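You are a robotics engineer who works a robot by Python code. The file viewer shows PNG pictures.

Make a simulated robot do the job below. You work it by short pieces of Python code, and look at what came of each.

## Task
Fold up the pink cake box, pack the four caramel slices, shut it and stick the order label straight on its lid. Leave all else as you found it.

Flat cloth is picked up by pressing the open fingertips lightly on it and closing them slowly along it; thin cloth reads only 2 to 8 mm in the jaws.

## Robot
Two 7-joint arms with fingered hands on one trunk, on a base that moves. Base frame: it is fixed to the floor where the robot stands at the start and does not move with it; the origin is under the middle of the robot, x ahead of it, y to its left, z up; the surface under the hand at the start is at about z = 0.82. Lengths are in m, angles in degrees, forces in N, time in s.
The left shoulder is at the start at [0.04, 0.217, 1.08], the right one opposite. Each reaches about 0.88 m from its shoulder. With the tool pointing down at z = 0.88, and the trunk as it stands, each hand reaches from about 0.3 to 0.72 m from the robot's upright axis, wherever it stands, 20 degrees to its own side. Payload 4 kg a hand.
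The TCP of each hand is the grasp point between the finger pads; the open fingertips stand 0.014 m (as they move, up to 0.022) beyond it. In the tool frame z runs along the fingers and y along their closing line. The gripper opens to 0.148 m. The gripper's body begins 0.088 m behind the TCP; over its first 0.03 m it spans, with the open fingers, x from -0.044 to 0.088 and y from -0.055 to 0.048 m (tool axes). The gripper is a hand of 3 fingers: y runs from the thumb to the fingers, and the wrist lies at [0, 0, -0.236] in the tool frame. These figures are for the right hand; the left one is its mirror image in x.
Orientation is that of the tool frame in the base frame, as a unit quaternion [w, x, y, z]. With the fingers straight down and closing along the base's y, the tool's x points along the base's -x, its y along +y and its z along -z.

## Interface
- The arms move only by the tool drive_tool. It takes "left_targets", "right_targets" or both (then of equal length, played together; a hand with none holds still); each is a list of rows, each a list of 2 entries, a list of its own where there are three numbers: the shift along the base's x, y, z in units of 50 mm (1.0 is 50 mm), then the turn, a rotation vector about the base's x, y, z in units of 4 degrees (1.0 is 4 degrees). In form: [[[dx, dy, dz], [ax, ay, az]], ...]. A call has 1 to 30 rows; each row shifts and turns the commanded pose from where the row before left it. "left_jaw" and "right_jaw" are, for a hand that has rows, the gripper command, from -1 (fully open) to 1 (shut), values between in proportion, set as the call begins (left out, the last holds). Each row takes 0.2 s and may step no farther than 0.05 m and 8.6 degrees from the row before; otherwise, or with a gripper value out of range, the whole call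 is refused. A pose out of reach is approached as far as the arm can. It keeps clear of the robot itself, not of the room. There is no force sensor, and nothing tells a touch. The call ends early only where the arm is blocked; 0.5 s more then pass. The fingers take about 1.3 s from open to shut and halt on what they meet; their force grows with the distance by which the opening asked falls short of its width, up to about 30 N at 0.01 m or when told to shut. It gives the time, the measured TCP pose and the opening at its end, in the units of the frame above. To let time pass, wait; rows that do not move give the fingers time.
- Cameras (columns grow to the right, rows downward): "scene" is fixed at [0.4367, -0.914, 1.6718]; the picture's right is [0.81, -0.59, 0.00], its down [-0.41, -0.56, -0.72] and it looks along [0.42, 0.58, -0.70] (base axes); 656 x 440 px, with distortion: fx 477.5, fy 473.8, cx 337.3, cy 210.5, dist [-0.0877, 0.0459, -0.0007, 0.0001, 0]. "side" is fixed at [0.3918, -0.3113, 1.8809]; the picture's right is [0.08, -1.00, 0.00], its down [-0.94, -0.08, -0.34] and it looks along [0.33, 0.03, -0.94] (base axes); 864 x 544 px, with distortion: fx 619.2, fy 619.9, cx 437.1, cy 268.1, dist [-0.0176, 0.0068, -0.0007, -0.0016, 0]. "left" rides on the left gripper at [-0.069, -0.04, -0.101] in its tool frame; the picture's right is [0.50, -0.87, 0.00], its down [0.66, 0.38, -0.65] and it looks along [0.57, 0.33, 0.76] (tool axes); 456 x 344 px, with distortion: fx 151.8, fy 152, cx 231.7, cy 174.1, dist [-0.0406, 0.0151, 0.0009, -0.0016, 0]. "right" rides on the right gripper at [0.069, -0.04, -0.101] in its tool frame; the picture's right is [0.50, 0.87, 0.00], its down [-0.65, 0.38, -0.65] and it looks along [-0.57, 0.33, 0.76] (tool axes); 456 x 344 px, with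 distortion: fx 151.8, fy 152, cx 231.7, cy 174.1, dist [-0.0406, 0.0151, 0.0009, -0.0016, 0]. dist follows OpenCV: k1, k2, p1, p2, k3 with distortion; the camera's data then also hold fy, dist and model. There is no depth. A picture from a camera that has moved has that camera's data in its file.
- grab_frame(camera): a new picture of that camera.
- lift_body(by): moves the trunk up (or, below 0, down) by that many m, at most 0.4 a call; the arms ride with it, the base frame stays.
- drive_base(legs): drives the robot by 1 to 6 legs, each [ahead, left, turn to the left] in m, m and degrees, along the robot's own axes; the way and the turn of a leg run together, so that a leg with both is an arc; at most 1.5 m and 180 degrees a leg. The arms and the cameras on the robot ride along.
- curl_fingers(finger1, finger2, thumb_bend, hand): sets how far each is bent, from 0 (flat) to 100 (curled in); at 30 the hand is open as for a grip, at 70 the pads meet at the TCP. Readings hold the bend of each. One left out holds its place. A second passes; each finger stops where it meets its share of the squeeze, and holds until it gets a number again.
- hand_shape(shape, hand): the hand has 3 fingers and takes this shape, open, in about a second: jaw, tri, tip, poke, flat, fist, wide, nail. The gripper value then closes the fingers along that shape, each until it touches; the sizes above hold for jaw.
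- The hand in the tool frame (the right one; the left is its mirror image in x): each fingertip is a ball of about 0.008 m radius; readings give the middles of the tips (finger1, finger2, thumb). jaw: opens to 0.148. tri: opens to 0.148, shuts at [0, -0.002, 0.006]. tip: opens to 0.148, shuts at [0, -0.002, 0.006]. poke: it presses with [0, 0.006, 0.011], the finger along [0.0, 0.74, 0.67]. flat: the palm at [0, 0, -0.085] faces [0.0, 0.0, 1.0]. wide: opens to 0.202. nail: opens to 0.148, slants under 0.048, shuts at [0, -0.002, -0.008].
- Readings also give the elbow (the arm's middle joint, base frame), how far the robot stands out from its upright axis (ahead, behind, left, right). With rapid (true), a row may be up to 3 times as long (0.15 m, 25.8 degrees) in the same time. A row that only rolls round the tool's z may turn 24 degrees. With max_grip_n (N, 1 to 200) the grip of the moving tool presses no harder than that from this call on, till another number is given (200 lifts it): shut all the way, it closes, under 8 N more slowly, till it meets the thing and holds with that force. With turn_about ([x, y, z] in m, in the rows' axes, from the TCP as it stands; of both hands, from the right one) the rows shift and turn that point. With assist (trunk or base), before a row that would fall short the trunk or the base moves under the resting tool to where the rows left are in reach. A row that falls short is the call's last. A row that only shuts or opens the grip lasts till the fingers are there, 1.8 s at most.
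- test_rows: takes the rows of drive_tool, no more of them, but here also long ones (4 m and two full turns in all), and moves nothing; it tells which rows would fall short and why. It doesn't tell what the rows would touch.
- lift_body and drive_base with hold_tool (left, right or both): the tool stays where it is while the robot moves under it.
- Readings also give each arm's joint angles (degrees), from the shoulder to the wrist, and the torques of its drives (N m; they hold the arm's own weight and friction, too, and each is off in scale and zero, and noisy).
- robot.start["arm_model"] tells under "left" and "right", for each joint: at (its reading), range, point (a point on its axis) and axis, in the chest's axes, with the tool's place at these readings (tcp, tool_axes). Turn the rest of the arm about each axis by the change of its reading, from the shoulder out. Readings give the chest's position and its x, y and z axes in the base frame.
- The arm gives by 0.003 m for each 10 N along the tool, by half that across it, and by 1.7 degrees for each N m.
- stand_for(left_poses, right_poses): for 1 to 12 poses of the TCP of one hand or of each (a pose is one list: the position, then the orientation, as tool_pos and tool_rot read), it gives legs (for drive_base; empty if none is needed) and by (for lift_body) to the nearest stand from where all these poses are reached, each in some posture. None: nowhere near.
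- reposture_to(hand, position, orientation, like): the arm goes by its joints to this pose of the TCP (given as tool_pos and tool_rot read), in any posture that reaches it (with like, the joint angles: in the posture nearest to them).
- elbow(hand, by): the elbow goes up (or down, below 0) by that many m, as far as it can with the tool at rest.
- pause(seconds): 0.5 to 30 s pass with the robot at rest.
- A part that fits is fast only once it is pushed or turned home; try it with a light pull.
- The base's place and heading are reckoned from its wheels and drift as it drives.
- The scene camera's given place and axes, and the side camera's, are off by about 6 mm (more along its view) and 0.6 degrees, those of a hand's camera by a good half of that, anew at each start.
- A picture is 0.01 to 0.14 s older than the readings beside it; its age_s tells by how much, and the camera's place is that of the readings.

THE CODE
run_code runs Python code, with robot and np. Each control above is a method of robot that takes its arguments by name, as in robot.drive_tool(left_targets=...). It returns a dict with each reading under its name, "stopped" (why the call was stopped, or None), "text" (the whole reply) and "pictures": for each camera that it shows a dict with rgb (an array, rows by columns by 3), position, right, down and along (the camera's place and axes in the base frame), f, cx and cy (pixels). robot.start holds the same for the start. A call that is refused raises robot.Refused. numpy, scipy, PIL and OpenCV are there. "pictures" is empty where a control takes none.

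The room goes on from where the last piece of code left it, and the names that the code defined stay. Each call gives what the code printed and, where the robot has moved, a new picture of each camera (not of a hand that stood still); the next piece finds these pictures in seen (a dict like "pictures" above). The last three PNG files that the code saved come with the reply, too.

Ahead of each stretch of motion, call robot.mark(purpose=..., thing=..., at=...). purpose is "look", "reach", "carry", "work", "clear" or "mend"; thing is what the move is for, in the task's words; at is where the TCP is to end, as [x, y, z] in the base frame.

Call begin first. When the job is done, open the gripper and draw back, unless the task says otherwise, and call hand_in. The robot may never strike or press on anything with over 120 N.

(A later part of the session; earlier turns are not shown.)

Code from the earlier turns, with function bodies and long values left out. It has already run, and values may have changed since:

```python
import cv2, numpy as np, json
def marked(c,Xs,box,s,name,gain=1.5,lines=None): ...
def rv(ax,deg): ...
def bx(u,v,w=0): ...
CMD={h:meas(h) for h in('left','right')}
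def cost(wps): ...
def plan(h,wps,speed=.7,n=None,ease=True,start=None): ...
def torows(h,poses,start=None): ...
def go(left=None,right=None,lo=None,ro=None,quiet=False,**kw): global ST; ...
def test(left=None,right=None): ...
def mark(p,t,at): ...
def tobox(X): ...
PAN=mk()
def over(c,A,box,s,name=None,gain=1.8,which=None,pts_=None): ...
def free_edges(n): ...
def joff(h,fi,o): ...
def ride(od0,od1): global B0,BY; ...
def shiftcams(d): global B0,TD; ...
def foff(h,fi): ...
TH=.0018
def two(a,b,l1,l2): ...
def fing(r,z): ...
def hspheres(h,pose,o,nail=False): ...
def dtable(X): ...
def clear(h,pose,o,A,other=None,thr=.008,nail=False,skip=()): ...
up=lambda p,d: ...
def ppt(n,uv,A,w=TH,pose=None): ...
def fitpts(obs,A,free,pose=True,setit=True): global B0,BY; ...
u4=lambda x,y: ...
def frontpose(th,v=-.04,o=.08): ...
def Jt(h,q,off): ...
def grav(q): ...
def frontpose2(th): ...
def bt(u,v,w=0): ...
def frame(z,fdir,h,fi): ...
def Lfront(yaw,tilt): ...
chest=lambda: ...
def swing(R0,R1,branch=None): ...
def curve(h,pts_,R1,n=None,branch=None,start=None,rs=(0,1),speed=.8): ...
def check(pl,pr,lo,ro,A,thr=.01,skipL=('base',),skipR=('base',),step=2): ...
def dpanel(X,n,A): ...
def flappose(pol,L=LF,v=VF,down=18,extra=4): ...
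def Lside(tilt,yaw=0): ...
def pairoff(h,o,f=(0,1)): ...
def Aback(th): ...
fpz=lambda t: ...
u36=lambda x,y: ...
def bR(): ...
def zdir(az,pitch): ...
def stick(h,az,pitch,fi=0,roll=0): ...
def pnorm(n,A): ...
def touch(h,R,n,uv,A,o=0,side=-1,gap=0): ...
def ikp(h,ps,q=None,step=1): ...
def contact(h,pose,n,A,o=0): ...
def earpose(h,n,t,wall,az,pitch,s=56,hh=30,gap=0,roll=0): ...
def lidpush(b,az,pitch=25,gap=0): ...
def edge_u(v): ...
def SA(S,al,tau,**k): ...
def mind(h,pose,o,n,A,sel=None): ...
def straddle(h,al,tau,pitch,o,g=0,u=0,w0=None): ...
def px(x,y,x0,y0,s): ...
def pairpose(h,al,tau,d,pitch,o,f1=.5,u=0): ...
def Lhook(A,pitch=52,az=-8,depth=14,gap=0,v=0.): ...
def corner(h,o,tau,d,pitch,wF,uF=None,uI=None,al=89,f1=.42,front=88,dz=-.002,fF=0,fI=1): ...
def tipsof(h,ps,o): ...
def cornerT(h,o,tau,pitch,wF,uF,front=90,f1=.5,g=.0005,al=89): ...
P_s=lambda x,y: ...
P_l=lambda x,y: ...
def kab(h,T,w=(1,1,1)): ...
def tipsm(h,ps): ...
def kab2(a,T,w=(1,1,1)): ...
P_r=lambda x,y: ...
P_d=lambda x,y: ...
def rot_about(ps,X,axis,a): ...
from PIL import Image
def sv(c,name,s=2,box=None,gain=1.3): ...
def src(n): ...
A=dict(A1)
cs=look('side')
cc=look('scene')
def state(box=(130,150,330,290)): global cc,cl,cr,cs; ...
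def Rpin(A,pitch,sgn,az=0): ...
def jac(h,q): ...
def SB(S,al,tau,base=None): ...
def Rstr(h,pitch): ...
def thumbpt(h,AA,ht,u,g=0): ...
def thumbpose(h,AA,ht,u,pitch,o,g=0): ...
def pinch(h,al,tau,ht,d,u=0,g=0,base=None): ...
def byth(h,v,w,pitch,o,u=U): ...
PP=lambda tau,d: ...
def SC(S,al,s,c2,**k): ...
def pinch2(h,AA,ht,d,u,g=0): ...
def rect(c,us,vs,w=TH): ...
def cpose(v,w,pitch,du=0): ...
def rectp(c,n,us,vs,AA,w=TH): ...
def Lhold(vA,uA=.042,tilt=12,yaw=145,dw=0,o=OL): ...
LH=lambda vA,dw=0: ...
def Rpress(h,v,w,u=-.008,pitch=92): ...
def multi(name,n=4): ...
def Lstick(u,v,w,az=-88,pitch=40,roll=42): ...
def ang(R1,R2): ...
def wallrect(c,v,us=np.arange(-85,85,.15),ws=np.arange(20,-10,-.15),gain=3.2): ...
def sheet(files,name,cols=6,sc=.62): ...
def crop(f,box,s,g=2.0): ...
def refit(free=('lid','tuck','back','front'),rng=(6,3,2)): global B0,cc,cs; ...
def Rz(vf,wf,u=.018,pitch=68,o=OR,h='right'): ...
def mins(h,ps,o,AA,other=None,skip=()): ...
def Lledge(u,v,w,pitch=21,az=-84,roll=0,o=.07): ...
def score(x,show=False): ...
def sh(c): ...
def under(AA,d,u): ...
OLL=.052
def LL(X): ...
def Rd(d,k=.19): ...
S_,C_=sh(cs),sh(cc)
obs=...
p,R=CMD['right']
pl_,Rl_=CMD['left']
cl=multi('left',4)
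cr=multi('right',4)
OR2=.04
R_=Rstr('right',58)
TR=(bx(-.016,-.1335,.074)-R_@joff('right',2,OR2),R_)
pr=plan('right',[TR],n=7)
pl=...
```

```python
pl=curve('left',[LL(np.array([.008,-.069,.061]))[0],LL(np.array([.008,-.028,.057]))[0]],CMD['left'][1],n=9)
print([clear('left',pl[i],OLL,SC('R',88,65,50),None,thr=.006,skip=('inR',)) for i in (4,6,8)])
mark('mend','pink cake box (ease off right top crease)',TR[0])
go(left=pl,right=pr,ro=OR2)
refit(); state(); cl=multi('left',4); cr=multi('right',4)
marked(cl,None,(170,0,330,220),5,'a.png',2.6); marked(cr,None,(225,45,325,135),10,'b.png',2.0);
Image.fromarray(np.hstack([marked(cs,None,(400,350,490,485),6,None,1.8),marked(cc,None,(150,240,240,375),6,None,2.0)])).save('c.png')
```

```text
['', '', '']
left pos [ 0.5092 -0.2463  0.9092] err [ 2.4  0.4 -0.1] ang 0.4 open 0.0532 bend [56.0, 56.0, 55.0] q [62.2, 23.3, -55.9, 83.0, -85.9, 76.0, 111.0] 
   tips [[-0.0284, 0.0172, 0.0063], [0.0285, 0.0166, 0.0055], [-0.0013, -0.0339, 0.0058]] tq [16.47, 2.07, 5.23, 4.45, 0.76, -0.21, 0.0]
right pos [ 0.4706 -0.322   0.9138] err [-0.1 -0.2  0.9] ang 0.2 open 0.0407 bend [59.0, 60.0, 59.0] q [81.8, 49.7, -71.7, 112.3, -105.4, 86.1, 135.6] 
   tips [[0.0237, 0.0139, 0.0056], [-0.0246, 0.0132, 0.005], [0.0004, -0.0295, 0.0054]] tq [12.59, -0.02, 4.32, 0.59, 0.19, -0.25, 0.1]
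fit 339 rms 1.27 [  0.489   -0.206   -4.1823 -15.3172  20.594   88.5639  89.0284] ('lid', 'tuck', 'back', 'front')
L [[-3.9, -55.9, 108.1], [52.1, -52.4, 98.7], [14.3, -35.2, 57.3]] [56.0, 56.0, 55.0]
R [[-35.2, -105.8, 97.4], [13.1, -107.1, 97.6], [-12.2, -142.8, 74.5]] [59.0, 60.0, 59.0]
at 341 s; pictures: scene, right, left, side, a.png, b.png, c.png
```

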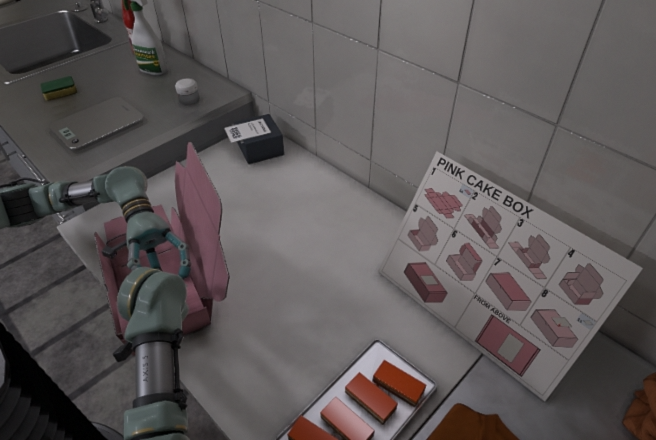

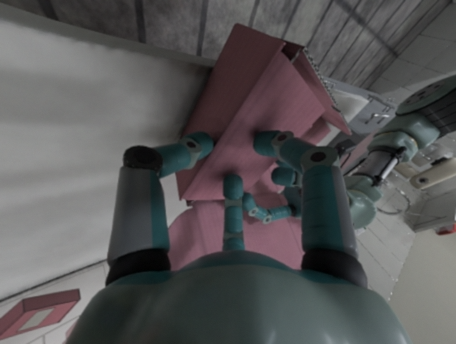

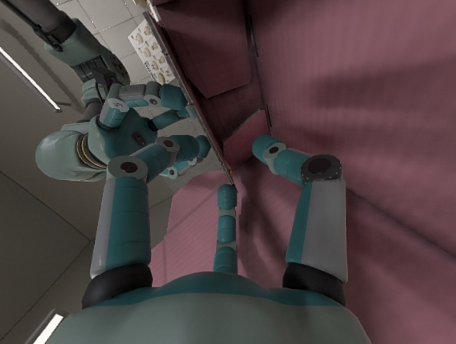

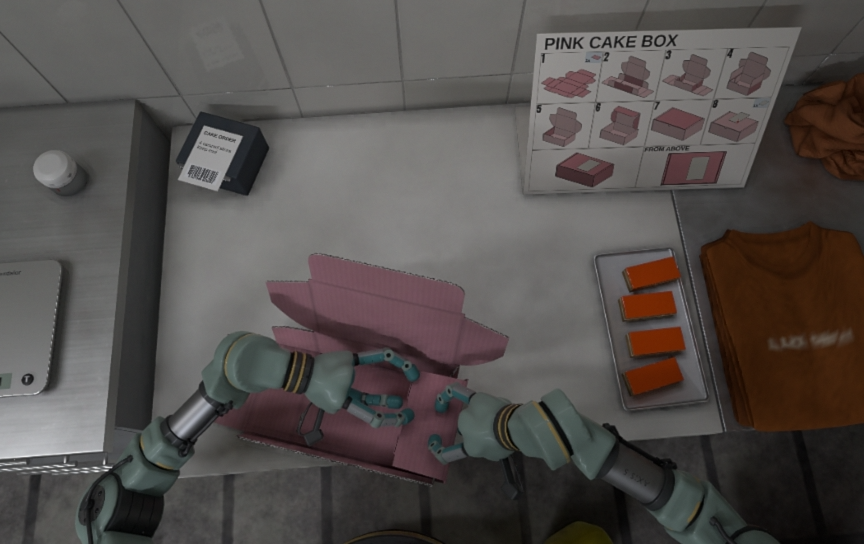

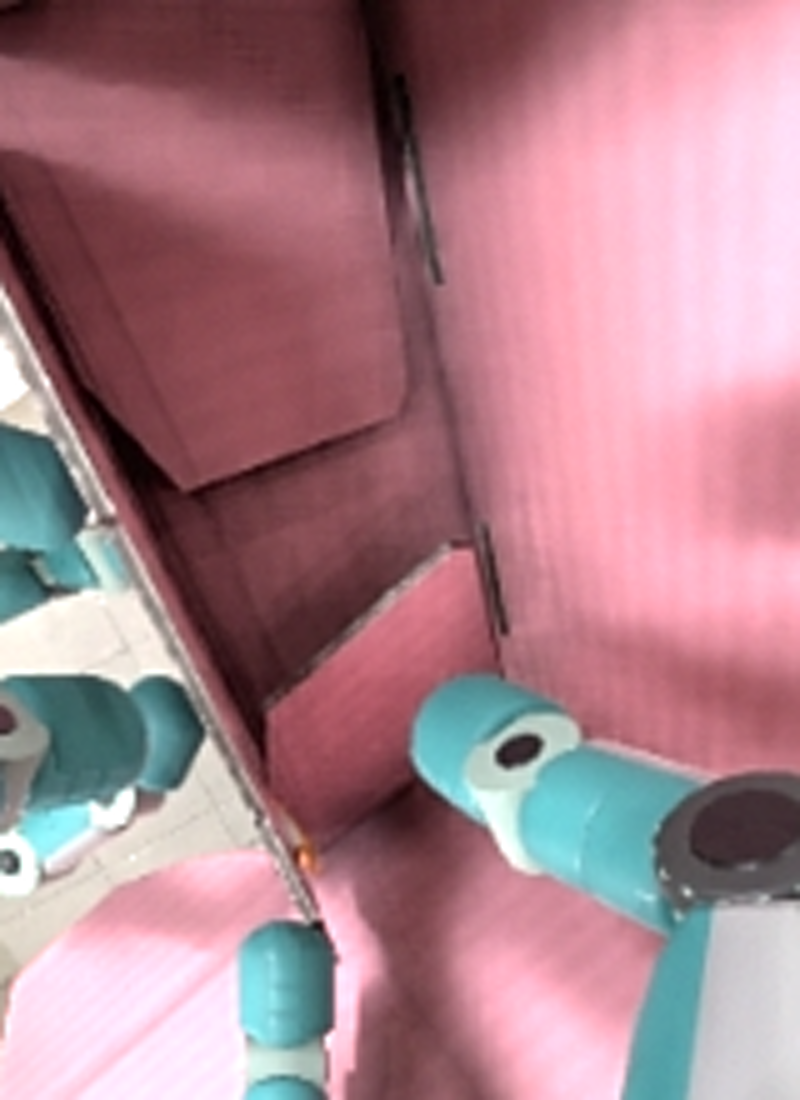

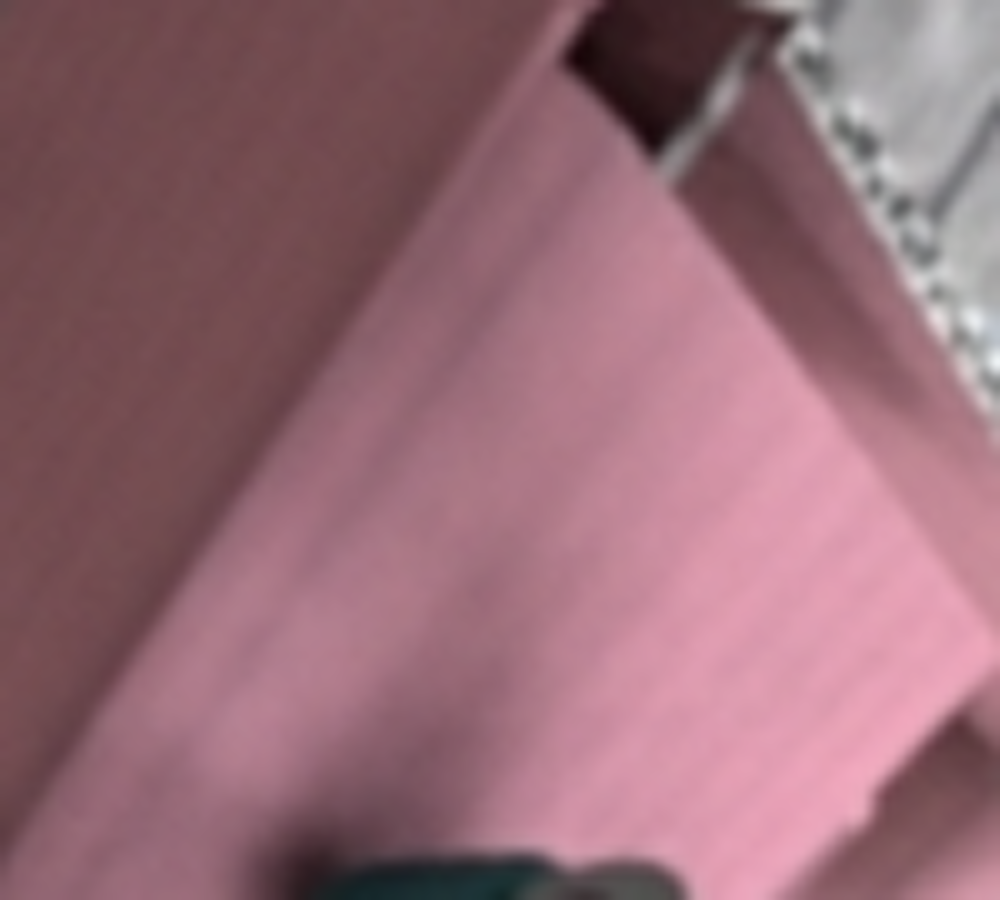

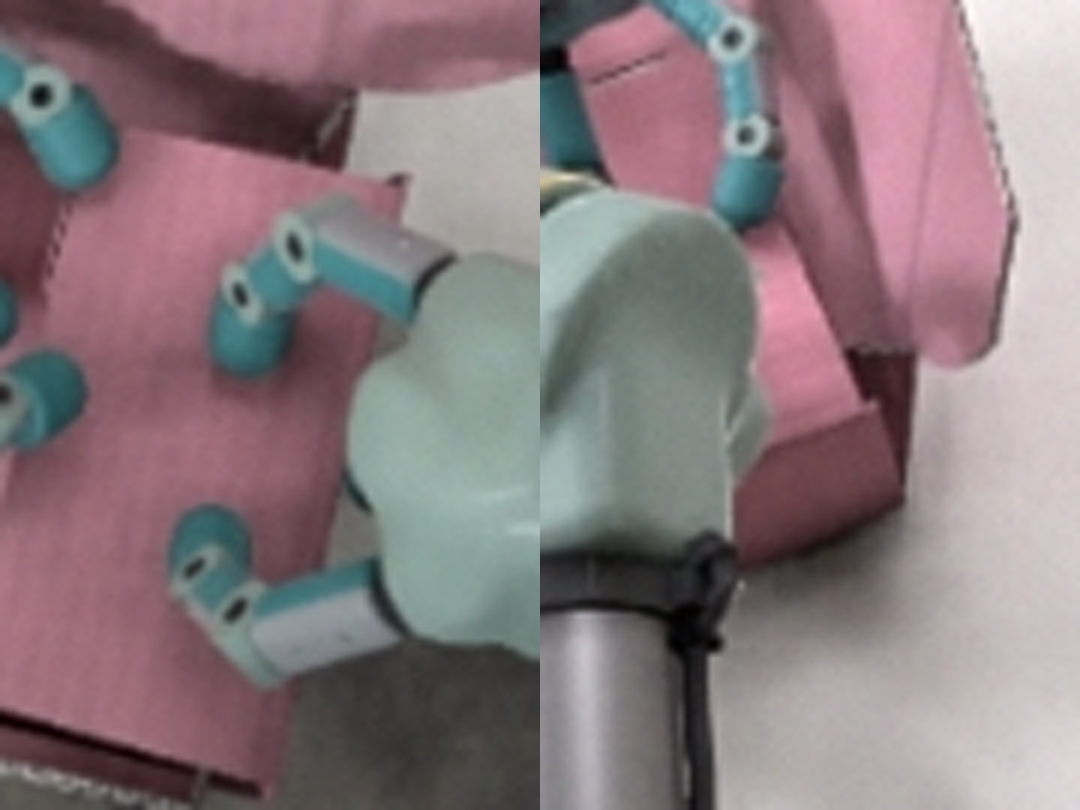

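```python
B0=np.array([.486,-.197,.819]); BY=-8; A.update(back=75,lid=-2,tuck=1.5,front=87,sideR=78,stripR=85,inR=8)
refit(rng=(12,8,5,3,2)); state(); cl=multi('left',4); cr=multi('right',4)
S_,C_=sh(cs),sh(cc)
obs=[(cr,'sideR',(-80,-122),(236,24)),(cr,'stripR',(-75,-200.5),px(560,62,225,45,10)),(cr,'inR',(-73.5,-283),px(1000,650,225,45,10)),
(S_,'sideR',(-80,-200.5),px(272,795,400,350,6)),(S_,'sideR',(80,-200.5),px(410,176,400,350,6)),
(C_,'inR',(73.5,-283),px(243,225,150,240,6)),(C_,'sideR',(80,-200.5),px(338,403,150,240,6)),(C_,'sideR',(80,-122),px(365,498,150,240,6))]
fitpts(obs,A,['sideR','stripR','inR'],pose=False)
for n,uv in [('sideR',(0,-200.5)),('stripR',(0,-208)),('inR',(0,-283))]: print(n,(tobox(ppt(n,uv,A,TH/2))*1000).round(1))
A.update(earFR=90,earBR=90)
for n in('earFR','earBR'): print(n,[(tobox(ppt(n,uv,A,TH/2))*1000).round(0).tolist() for uv in PAN[n][2]])
over(cl,A,(120,0,340,220),4,'a.png',2.4); over(sh(cs),A,(200,230,540,500),3,'b.png',1.5); over(cr,A,(160,10,370,220),4,'c.png',2.0);
print([round(edge_u(v),3) for v in(-.12,0,.12,.28)])
```

```text
fit 697 rms 0.82 [ 0.4852 -0.197  -8.2673 -3.2247  1.9594 76.522  86.3755] ('lid', 'tuck', 'back', 'front')
L [[5.2, -64.4, 108.1], [60.8, -56.9, 98.7], [21.8, -42.4, 57.3]] [56.0, 56.0, 55.0]
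R [[-22.5, -116.3, 97.4], [25.8, -114.2, 97.6], [3.1, -151.6, 74.5]] [59.0, 60.0, 59.0]
pts [ 0.4872 -0.1935 -8.2673] {'sideR': np.float64(78.9), 'stripR': np.float64(71.9), 'inR': np.float64(22.7)} res [1.2 3.7 2.  1.7 1.2 2.3 0.4 0.6]
sideR [  -0.  -137.2   77.9]
stripR [  -0.  -130.6   81.6]
inR [ -0.  -56.1  90.1]
earFR [[-80.0, -120.0, 2.0], [-7.0, -120.0, 7.0], [-11.0, -120.0, 63.0], [-33.0, -120.0, 77.0], [-85.0, -120.0, 75.0]]
earBR [[80.0, -120.0, 2.0], [9.0, -120.0, 19.0], [22.0, -120.0, 73.0], [46.0, -120.0, 82.0], [97.0, -120.0, 72.0]]
[-0.044, -0.082, -0.12, -0.17]
at 341 s; pictures: a.png, b.png, c.png
```

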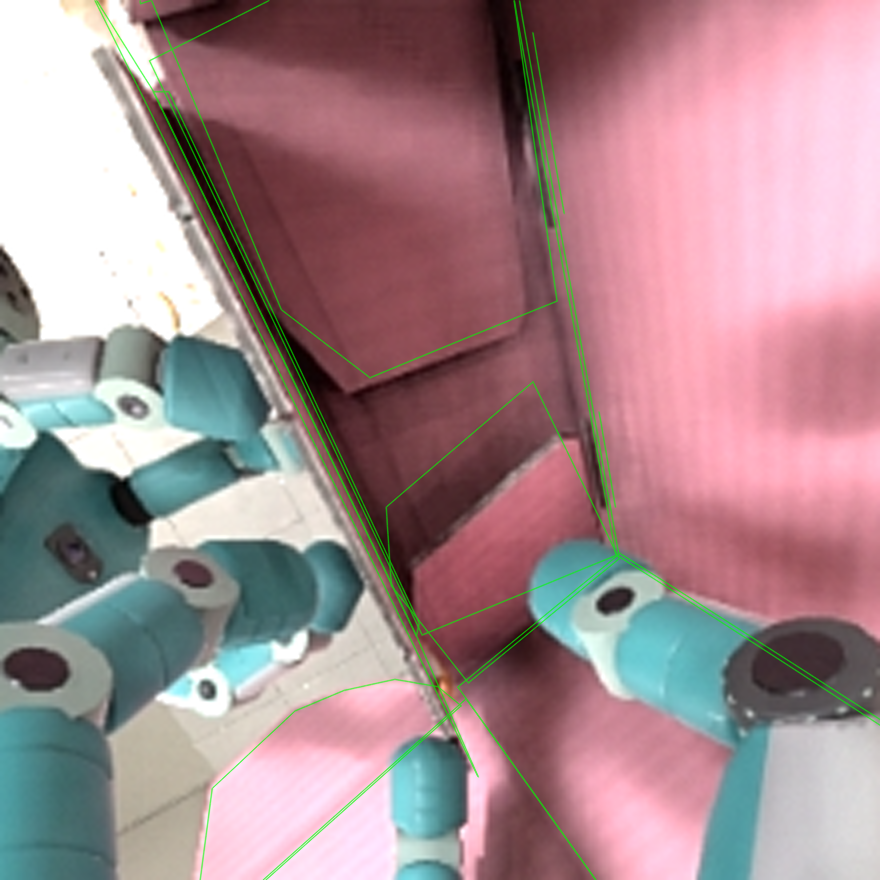

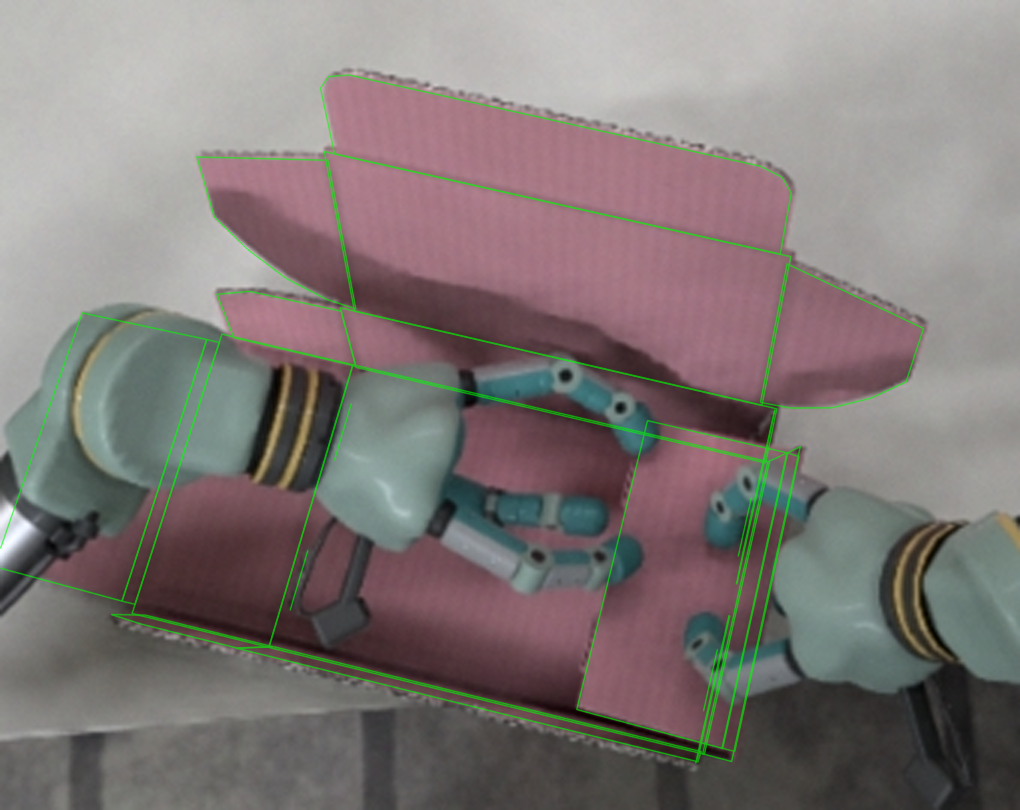

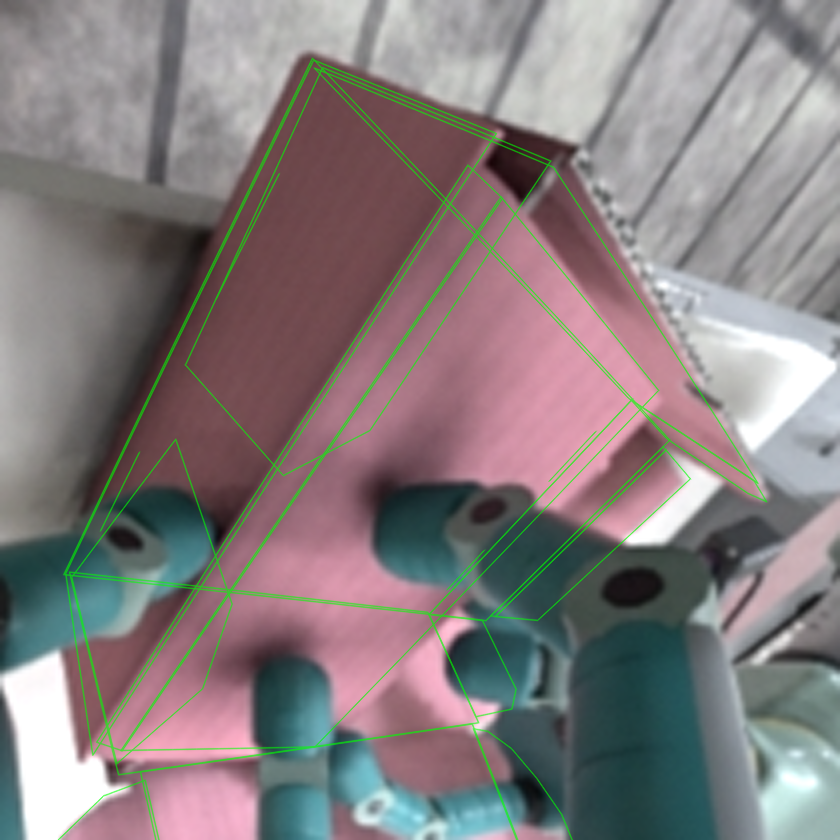

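```python
import linecache
def grep(pat,full=False,last=4):
    hits=[k for k in linecache.cache if k.startswith('code') and any(pat in l for l in linecache.getlines(k))]
    hits.sort(key=lambda k:int(k[4:])); print(hits)
    for k in hits[-last:]:
        L=linecache.getlines(k); print('#####',k); print(''.join(L if full else [l for l in L if pat in l]))
grep('Rpin(',True,3)
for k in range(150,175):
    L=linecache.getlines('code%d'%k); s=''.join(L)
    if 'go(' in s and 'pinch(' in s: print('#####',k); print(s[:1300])
```

```text
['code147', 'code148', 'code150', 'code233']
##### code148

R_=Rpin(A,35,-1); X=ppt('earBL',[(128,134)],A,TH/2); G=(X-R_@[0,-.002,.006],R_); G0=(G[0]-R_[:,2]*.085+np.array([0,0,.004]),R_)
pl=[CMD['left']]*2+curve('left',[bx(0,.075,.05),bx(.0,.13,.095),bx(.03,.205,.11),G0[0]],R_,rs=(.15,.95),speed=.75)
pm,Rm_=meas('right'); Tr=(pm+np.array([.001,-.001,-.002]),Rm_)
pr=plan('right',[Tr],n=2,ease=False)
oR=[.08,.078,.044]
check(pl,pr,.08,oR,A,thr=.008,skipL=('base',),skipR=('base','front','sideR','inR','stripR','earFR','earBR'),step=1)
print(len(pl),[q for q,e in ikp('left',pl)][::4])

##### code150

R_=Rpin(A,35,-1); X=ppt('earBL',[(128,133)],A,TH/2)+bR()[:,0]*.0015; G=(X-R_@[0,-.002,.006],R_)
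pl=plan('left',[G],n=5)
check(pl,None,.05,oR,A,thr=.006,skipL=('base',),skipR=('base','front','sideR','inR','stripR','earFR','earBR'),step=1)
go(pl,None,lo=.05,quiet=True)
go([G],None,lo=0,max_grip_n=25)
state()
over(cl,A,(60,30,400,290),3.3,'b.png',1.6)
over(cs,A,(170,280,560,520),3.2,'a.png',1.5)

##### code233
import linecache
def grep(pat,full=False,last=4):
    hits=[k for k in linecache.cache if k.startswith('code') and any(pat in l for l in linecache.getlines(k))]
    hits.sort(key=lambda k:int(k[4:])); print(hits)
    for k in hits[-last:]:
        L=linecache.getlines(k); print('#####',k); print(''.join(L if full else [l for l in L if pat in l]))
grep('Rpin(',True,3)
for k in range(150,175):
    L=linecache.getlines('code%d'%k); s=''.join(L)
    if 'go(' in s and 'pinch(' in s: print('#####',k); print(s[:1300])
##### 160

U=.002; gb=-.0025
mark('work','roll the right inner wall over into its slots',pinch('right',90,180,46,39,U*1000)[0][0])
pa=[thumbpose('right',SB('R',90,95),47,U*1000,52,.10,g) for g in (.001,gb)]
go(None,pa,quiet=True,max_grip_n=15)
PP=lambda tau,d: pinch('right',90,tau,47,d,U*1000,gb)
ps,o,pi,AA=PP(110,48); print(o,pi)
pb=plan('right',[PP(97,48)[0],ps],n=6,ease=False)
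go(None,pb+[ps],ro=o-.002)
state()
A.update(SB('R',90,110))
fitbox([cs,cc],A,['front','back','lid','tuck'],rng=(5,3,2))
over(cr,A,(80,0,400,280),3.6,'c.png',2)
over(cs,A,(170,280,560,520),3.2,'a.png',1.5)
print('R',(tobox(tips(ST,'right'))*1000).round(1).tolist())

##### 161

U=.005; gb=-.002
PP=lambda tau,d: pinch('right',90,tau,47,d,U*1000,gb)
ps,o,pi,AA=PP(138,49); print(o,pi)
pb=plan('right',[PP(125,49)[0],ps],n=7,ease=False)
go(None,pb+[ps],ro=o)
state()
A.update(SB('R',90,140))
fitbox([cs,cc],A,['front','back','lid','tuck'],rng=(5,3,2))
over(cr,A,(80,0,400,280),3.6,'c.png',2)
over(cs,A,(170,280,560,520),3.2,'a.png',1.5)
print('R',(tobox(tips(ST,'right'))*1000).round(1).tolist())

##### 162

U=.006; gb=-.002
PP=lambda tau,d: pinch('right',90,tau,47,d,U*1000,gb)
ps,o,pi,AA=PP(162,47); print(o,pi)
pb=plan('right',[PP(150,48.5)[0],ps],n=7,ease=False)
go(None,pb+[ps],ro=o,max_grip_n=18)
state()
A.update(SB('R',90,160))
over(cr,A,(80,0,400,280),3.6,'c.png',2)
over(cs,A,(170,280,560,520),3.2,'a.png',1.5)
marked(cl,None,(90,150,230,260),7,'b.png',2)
at 341 s; pictures: none, as the robot has not moved
```

```python
R_=Rpin(A,35,-1); X=ppt('earBL',[(128,133)],A,TH/2)+bR()[:,0]*.001; G=(X-R_@[0,-.002,.006],R_); G0=(G[0]-R_[:,2]*.085+np.array([0,0,.004]),R_)
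print(tobox(G[0]),tobox(G0[0]),ang(R_,CMD['left'][1]))
pl=curve('left',[bx(.02,.05,.105),bx(.035,.16,.115),bx(.075,.215,.108),G0[0],G0[0]*.5+G[0]*.5,G[0]],R_,rs=(.1,.68),speed=.85)
print(len(pl)); check(pl,None,.052,OR2,A,thr=.008,skipL=(),skipR=tuple(PAN),step=1)
print([q for q,e in ikp('left',pl)][::4]); test(left=pl)
```

```text
[0.09104468 0.13791491 0.05139087] [0.10240791 0.20754284 0.10280215] 90.36640314280504
22
0 L[ inR:f1d 6 ] R[  ]
[array([ 62.,  24., -56.,  82., -85.,  78., 108.]), array([ 66.,  30., -56.,  77., -83.,  89.,  79.]), array([ 75.,  33., -62.,  59., -85., 109.,  30.]), array([ 88.,  23., -89.,  22., -82., 130., -32.]), array([  90.,   20., -104.,   22.,  -63.,  119.,  -41.]), array([  87.,   16., -106.,   22.,  -61.,  117.,  -41.])]
left hand would fall short: row 12, 13, 14, 15 (row 12: the arm is stretched; short by 0.003 m and 1.0 degrees; no clear posture reaches the last pose from here; it does with the base 0.1 m ahead and 0.0 to the left; it does with the tool turned by [3.0, -18.0, 24.0] degrees about the base axes; with assist the robot looks for a place from which the rows are in reach)
left fingertips at the last pose, as now bent (base frame): [[0.578, -0.057, 0.849], [0.584, -0.091, 0.895], [0.63, -0.081, 0.86]]
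at 341 s; pictures: scene, side
```

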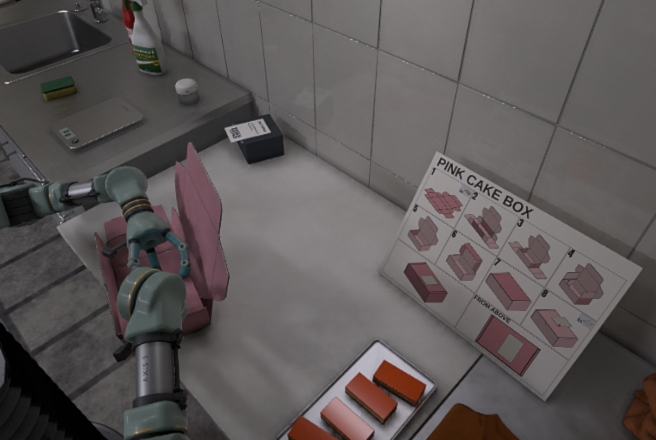

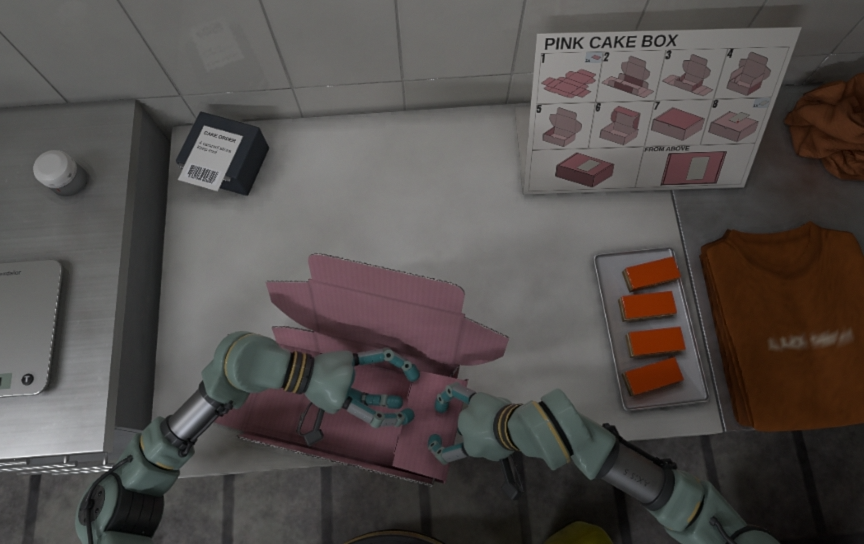

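```python
for yaw,pitch in [(15,35),(22,35),(22,42),(28,38)]:
    R_=rv([0,0,1],yaw)@Rpin(A,pitch,-1); X=ppt('earBL',[(128,135)],A,TH/2)+bR()[:,0]*.001; G=(X-R_@[0,-.002,.006],R_)
    G0=up(G,[.008,.062,.05])
    print(yaw,pitch,[q[3] for q,e in ikp('left',[G0,G])],'| open:',clear('left',G,.052,A,thr=.008),'| shut:',clear('left',G,.002,A,thr=.006),'| pre:',clear('left',G0,.052,A,thr=.01))
```

```text
15 35 [np.float64(14.0), np.float64(44.0)] | open: back:f1d 4 | lid:f1d 5 | earBL:f1d 5 | flapL:f1d 6 | shut: back:f1d 1 | earBL:f0d -3,f1m 4,f1d -5,f2d -1 | pre: 
22 35 [np.float64(41.0), np.float64(56.0)] | open: back:f1d 2 | lid:f1d 2 | earBL:f1d 3 | flapL:f1d 4 | shut: back:f1d 1 | earBL:f0d -3,f1m 3,f1d -6,f2d -2 | pre: flapL:f1d 9
22 42 [np.float64(38.0), np.float64(55.0)] | open: back:f1d 1 | lid:f1d 2 | earBL:f1d 4 | flapL:f1d 4 | shut: back:f1m 4,f1d -0 | earBL:f0d -2,f1m 2,f1d -6,f2d -2 | flapL:f1m 5 | pre: flapL:f1d 8
28 38 [np.float64(52.0), np.float64(65.0)] | open: back:f1d -1 | lid:f1d -0 | earBL:f1d 2 | flapL:f1d 1 | shut: back:f1m 5,f1d -0 | earBL:f0d -2,f1m 2,f1d -6,f2p 6,f2m 6,f2d -2 | flapL:f1m 5 | pre: flapL:f1d 6
at 341 s; pictures: none, as the robot has not moved
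```

```python
R_=rv([0,0,1],21)@Rpin(A,35,-1); X=ppt('earBL',[(126,136)],A,TH/2)-bR()[:,0]*.003; G=(X-R_@[0,-.002,.006],R_); G0=up(G,[.006,.060,.052])
pl=curve('left',[bx(.02,.05,.105),bx(.035,.16,.118),bx(.07,.208,.112),G0[0],G0[0]*.5+G[0]*.5,G[0]],R_,rs=(.1,.7),speed=.85)
print(len(pl)); check(pl,None,.052,OR2,A,thr=.006,skipL=(),skipR=tuple(PAN),step=1)
r_=robot.test_rows(left_targets=torows('left',pl)); print(r_['text'][:200])
if 'every row' in r_['text']:
    mark('reach','pink cake box (left back ear, to hold the back wall)',G[0])
    go(left=pl); refit(); state(); over(cl,A,(60,30,400,290),3,'a.png',1.6)
```

```text
19
every row is in reach
left fingertips at the last pose, as now bent (base frame): [[0.568, -0.062, 0.847], [0.587, -0.092, 0.893], [0.626, -0.066, 0.858]]
left pos [ 0.5923 -0.0675  0.8696] err [ 1.  -0.5  1.2] ang 0.6 open 0.0529 bend [56.0, 56.0, 55.0] q [69.8, 31.0, -59.3, 58.0, -89.6, 93.0, 5.5] 
   tips [[-0.0284, 0.0172, 0.0063], [0.0285, 0.0166, 0.0055], [-0.0013, -0.0339, 0.0058]] tq [18.16, 3.7, 5.53, 4.1, 1.0, -0.13, -0.04]
fit 685 rms 0.83 [ 0.4862 -0.1947 -8.3739 -3.3958  1.9883 76.6111 85.7727] ('lid', 'tuck', 'back', 'front')
L [[59.4, 139.4, 28.6], [82.1, 114.1, 74.3], [116.2, 145.3, 38.2]] [56.0, 56.0, 55.0]
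R [[-21.5, -118.0, 98.2], [27.2, -114.5, 98.3], [4.4, -151.1, 74.4]] [59.0, 59.0, 60.0]
at 345 s; pictures: scene, left, side, a.png
```

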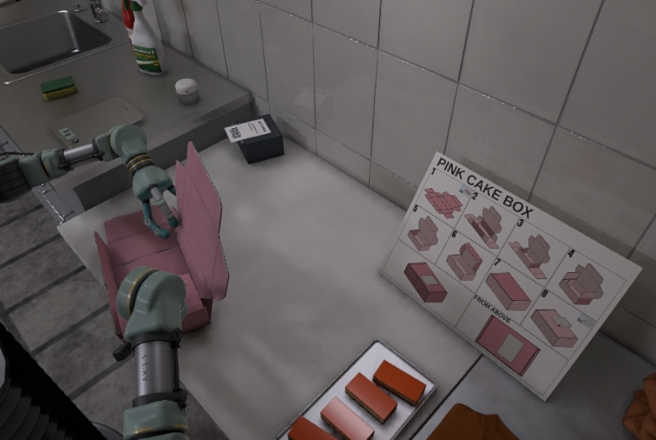

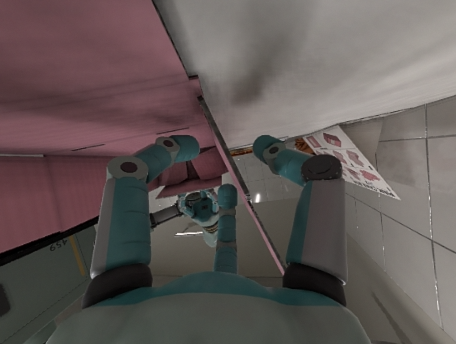

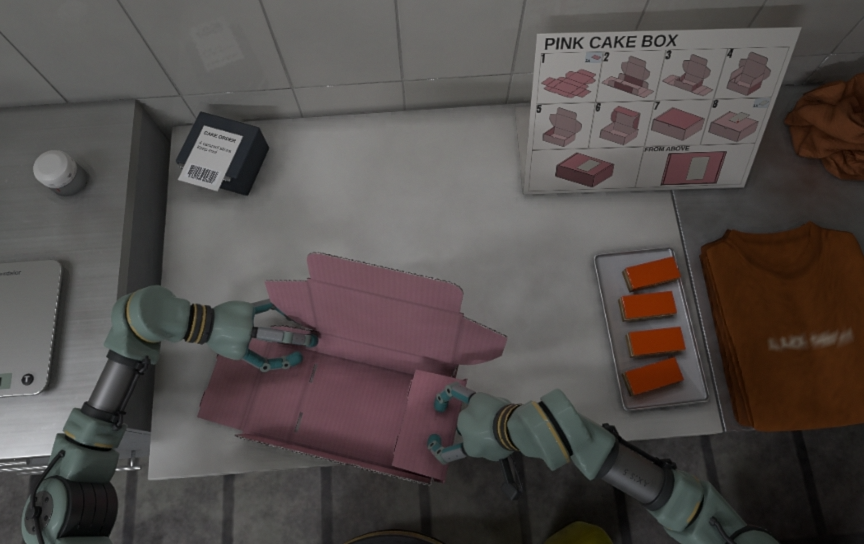

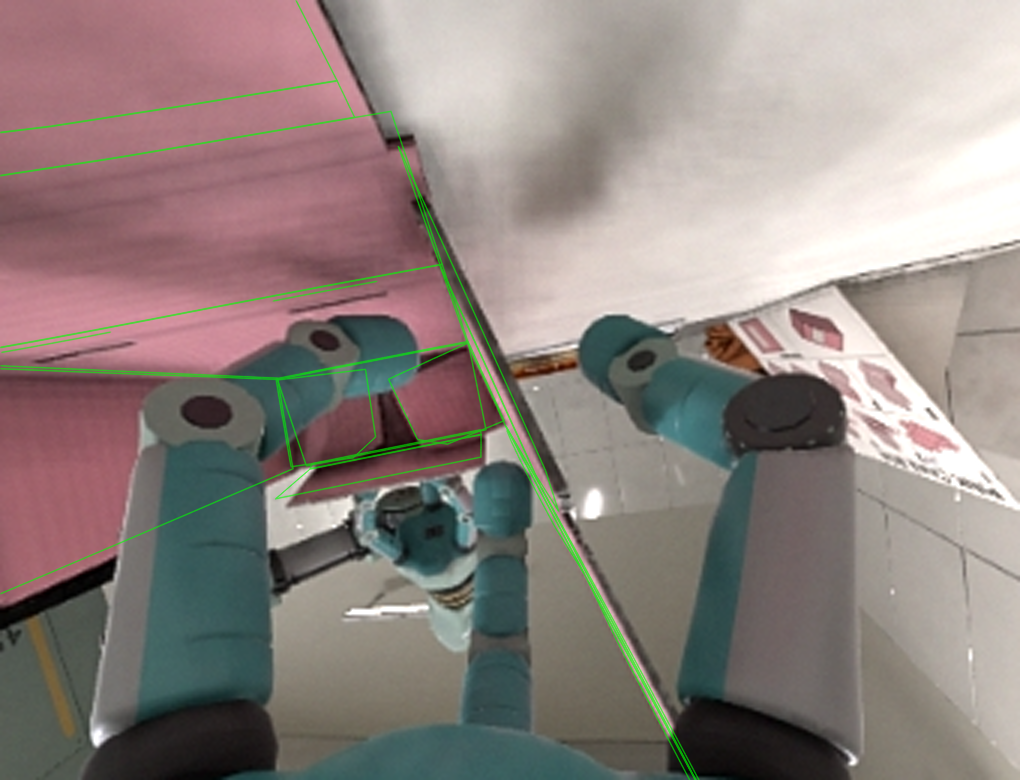

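```python
go([G],None,lo=0,max_grip_n=25,quiet=True)
Gd=up(G,[0,0,-.008]); G1=up(rot_about(up(G,[.003,0,0]),bx(.081,0,.001),bR()[:,1],-13.5),[0,0,-.009])
mark('work','pink cake box (stand the back wall upright)',G1[0])
go(left=plan('left',[Gd],n=2)+plan('left',[G1],n=4,start=Gd))
A.update(back=88); refit(rng=(10,6,3,2)); state(); cr=multi('right',4)
over(cr,A,(160,10,370,220),4,'c.png',2.0); over(sh(cs),A,(200,230,540,500),3,'b.png',1.5); marked(cl,None,(130,130,240,220),9,'a.png',2.2);
```

```text
left pos [ 0.5825 -0.0662  0.8668] err [-0.5 -0.5  7.3] ang 0.8 open 0.0022 bend [71.0, 71.0, 68.0] q [62.2, 35.8, -53.1, 70.2, -87.9, 81.1, 3.0] 
   tips [[-0.0039, 0.0034, 0.0052], [0.0052, 0.0041, 0.0057], [0.0001, -0.0093, 0.0054]] tq [10.59, 4.87, 1.66, 1.86, -1.3, -0.64, -0.11]
fit 645 rms 0.87 [ 0.4878 -0.1934 -9.0078 -4.1314  2.3071 86.5533 85.8541] ('lid', 'tuck', 'back', 'front')
L [[69.8, 133.0, 41.9], [71.1, 128.2, 49.6], [82.5, 135.5, 45.1]] [71.0, 71.0, 68.0]
R [[-22.8, -119.8, 99.4], [25.6, -115.0, 99.1], [3.6, -153.6, 77.2]] [59.0, 59.0, 59.0]
at 350 s; pictures: scene, left, side, c.png, b.png, a.png
```

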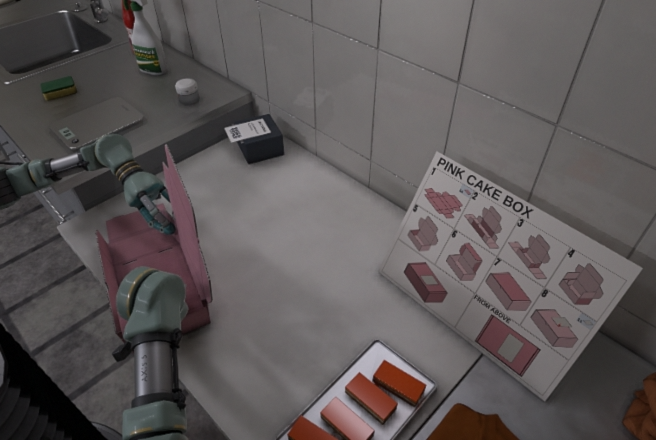

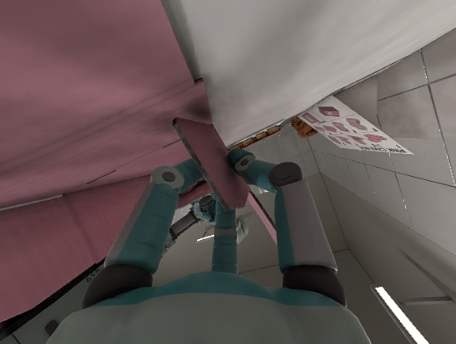

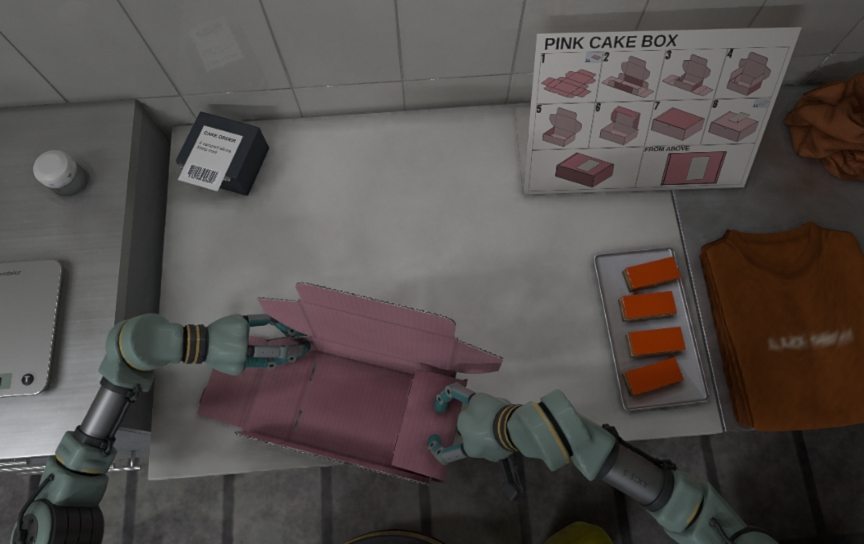

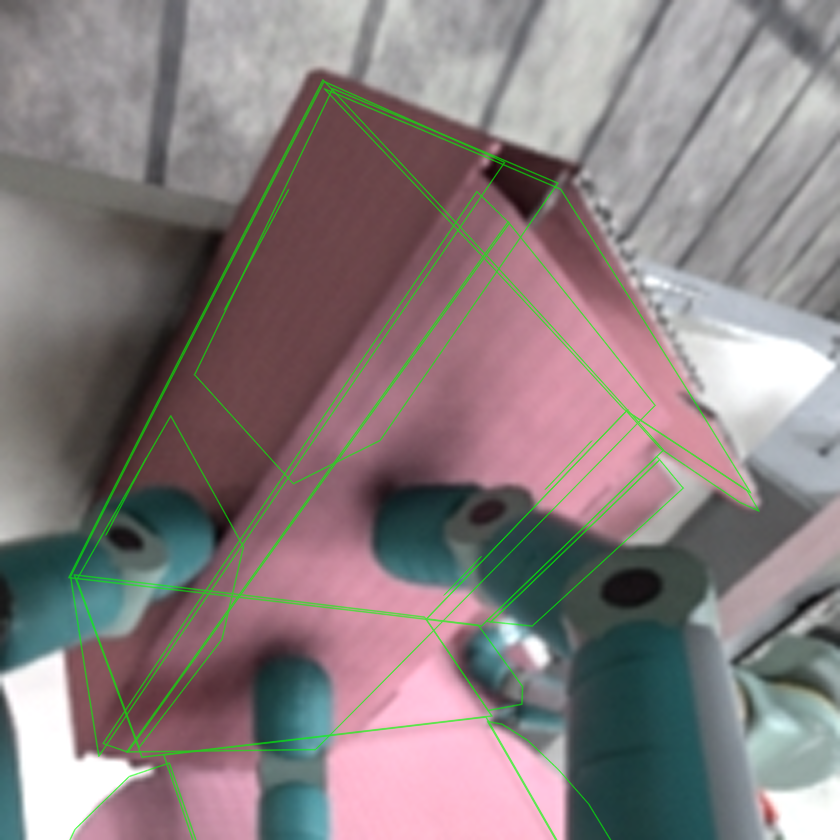

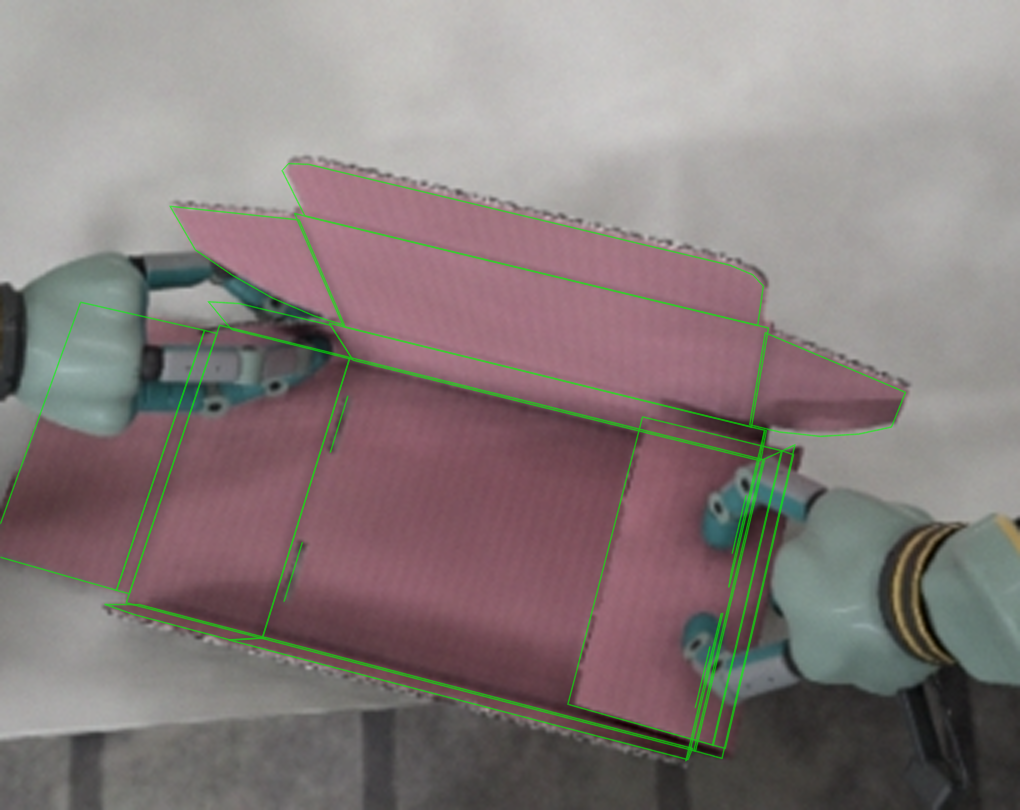

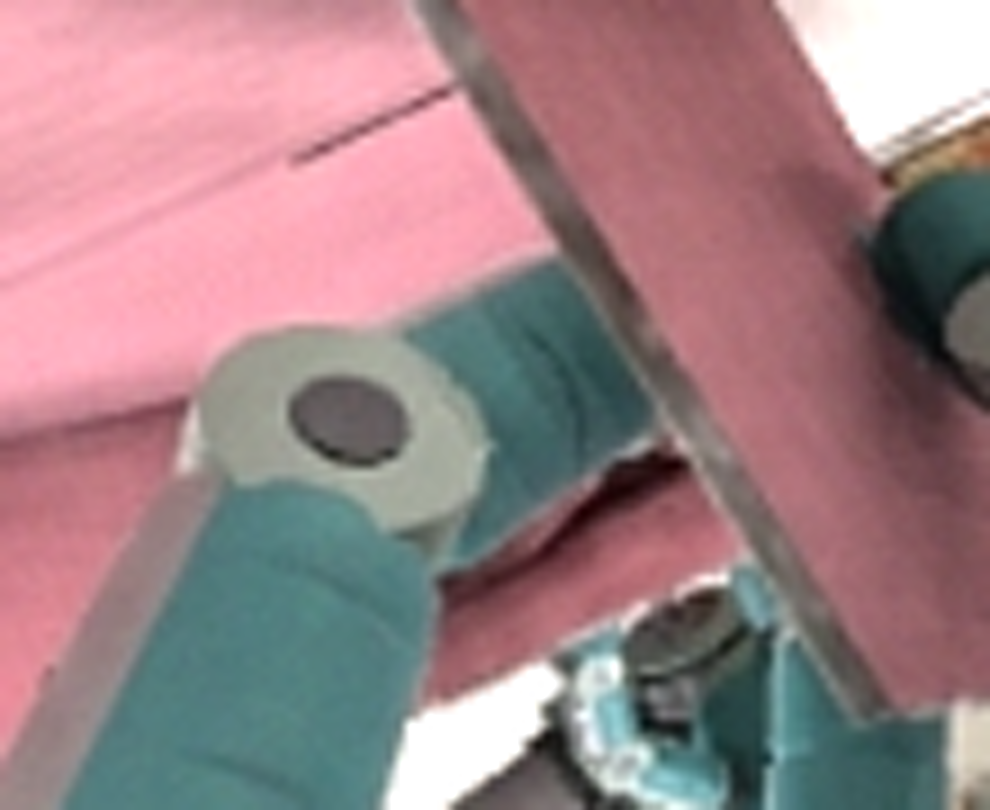

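```python
def pinchS(h,al,s,tau,ht,d,u=0,g=0):
    S=h[0].upper(); AA=SC(S,al,s,tau-s); ps,o,pitch=pinch2(h,AA,ht,d,u,g); return ps,o,pitch,AA
for tau,s,ht,d in [(95,73,45,56),(120,82,42,57),(145,90,36,58),(165,90,30,58),(180,90,24,57)]:
    ps,o,pi,AA=pinchS('right',90,s,tau,ht,d,8); print(tau,round(o,4),round(pi,1),clear('right',ps,max(o,0),AA,None,thr=.006),ikp('right',[ps])[0][0])
ps,o,pi,AA=pinchS('right',90,73,95,45,56,8)
T=thumbpose('right',AA,45,8,pi-4,o+.002,-.001)
Tm=thumbpose('right',SC('R',82,73,22),58,6,pi-4,o+.002,.002)
pr=curve('right',[Tm[0],T[0]],T[1],n=9,rs=(0,.5))
for i,p_ in enumerate(pr): print(i,(tobox(p_[0]+p_[1]@joff('right',2,min(o,OR2+.0228*(i+2))))*1000).round(0),(tobox(p_[0]+p_[1]@joff('right',0,min(o,OR2+.0228*(i+2))))*1000).round(0))
```

```text
95 0.0949 61.3 earBR:f2d 2 | sideR:f2d 0 | inR:f0d 0,f1d 0 [  82.   41.  -75.  108. -113.   86.  145.]
120 0.0808 76.5 earBR:f2d 2 | sideR:f2d 0 | inR:f0d 0,f1d 0 [  89.   33.  -84.  103. -118.   98.  144.]
145 0.0607 89.7 earBR:f2d 2 | sideR:f2d -0 | inR:f0d 0,f1d 0 [  94.   26.  -92.   98. -121.  107.  142.]
165 0.0386 97.2 earBR:f2d 2 | sideR:f2d -0 | inR:f0d 0,f1d 0 [  95.   23.  -97.   95. -123.  112.  140.]
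180 0.0187 95.5 earFR:f0d 6 | earBR:f1d 6,f2d 2 | sideR:f2d 0 | inR:f0d 0,f1d 0 [  94.   25.  -96.   98. -123.  110.  140.]
0 [   5. -167.   62.] [ -43. -105.  102.]
1 [   5. -164.   59.] [-46. -96. 104.]
2 [   5. -156.   59.] [-45. -87. 103.]
3 [   5. -149.   58.] [-43. -79. 103.]
4 [   6. -143.   58.] [-42. -73. 103.]
5 [   6. -138.   56.] [-42. -68. 101.]
6 [   7. -134.   53.] [-41. -64.  98.]
7 [   8. -131.   50.] [-40. -61.  94.]
8 [   8. -129.   46.] [-40. -59.  91.]
at 350 s; pictures: none, as the robot has not moved
```

```python
AA=SC('R',90,73,22)
T1=thumbpose('right',AA,68,7,58,OR2,-.001)
mark('work','pink cake box (right wall upright)',T1[0])
go(right=plan('right',[T1],n=4),quiet=True)
o1=.097
pr=[thumbpose('right',AA,ht,8,57.5,o1,g) for ht,g in [(62,.004),(57,-.001),(52,-.001),(48,-.001),(45,-.001)]]
print([round(cost([a,b]),2) for a,b in zip([T1]+pr,pr)])
go(right=pr,ro=o1,max_grip_n=12)
A.update(AA); refit(); state(); cr=multi('right',4)
over(cr,A,(100,0,380,260),3.5,'c.png',2.0); over(sh(cs),A,(200,230,540,500),3,'b.png',1.5); over(sh(cc),A,(130,220,250,360),6,'a.png',1.8);
```

```text
[np.float64(0.42), np.float64(0.14), np.float64(0.1), np.float64(0.08), np.float64(0.06)]
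right pos [ 0.4838 -0.2783  0.9032] err [-0.5 -2.4  2.9] ang 0.6 open 0.0898 bend [48.0, 48.0, 44.0] q [81.0, 43.0, -72.6, 110.7, -111.6, 84.5, 146.0] 
   tips [[0.0409, 0.0238, 0.0058], [-0.0415, 0.0249, 0.0065], [0.0008, -0.0577, 0.0055]] tq [12.14, -2.13, 4.08, 1.4, 0.12, -1.05, 0.07]
fit 722 rms 0.94 [ 0.4884 -0.1948 -8.6022 -2.5554  1.2199 85.1972 85.7847] ('lid', 'tuck', 'back', 'front')
L [[71.5, 135.6, 42.4], [72.7, 130.8, 50.1], [84.2, 138.1, 45.6]] [71.0, 71.0, 68.0]
R [[-34.1, -63.2, 92.0], [48.3, -63.1, 91.8], [5.0, -133.0, 48.9]] [48.0, 48.0, 44.0]
at 353 s; pictures: scene, right, side, c.png, b.png, a.png
```

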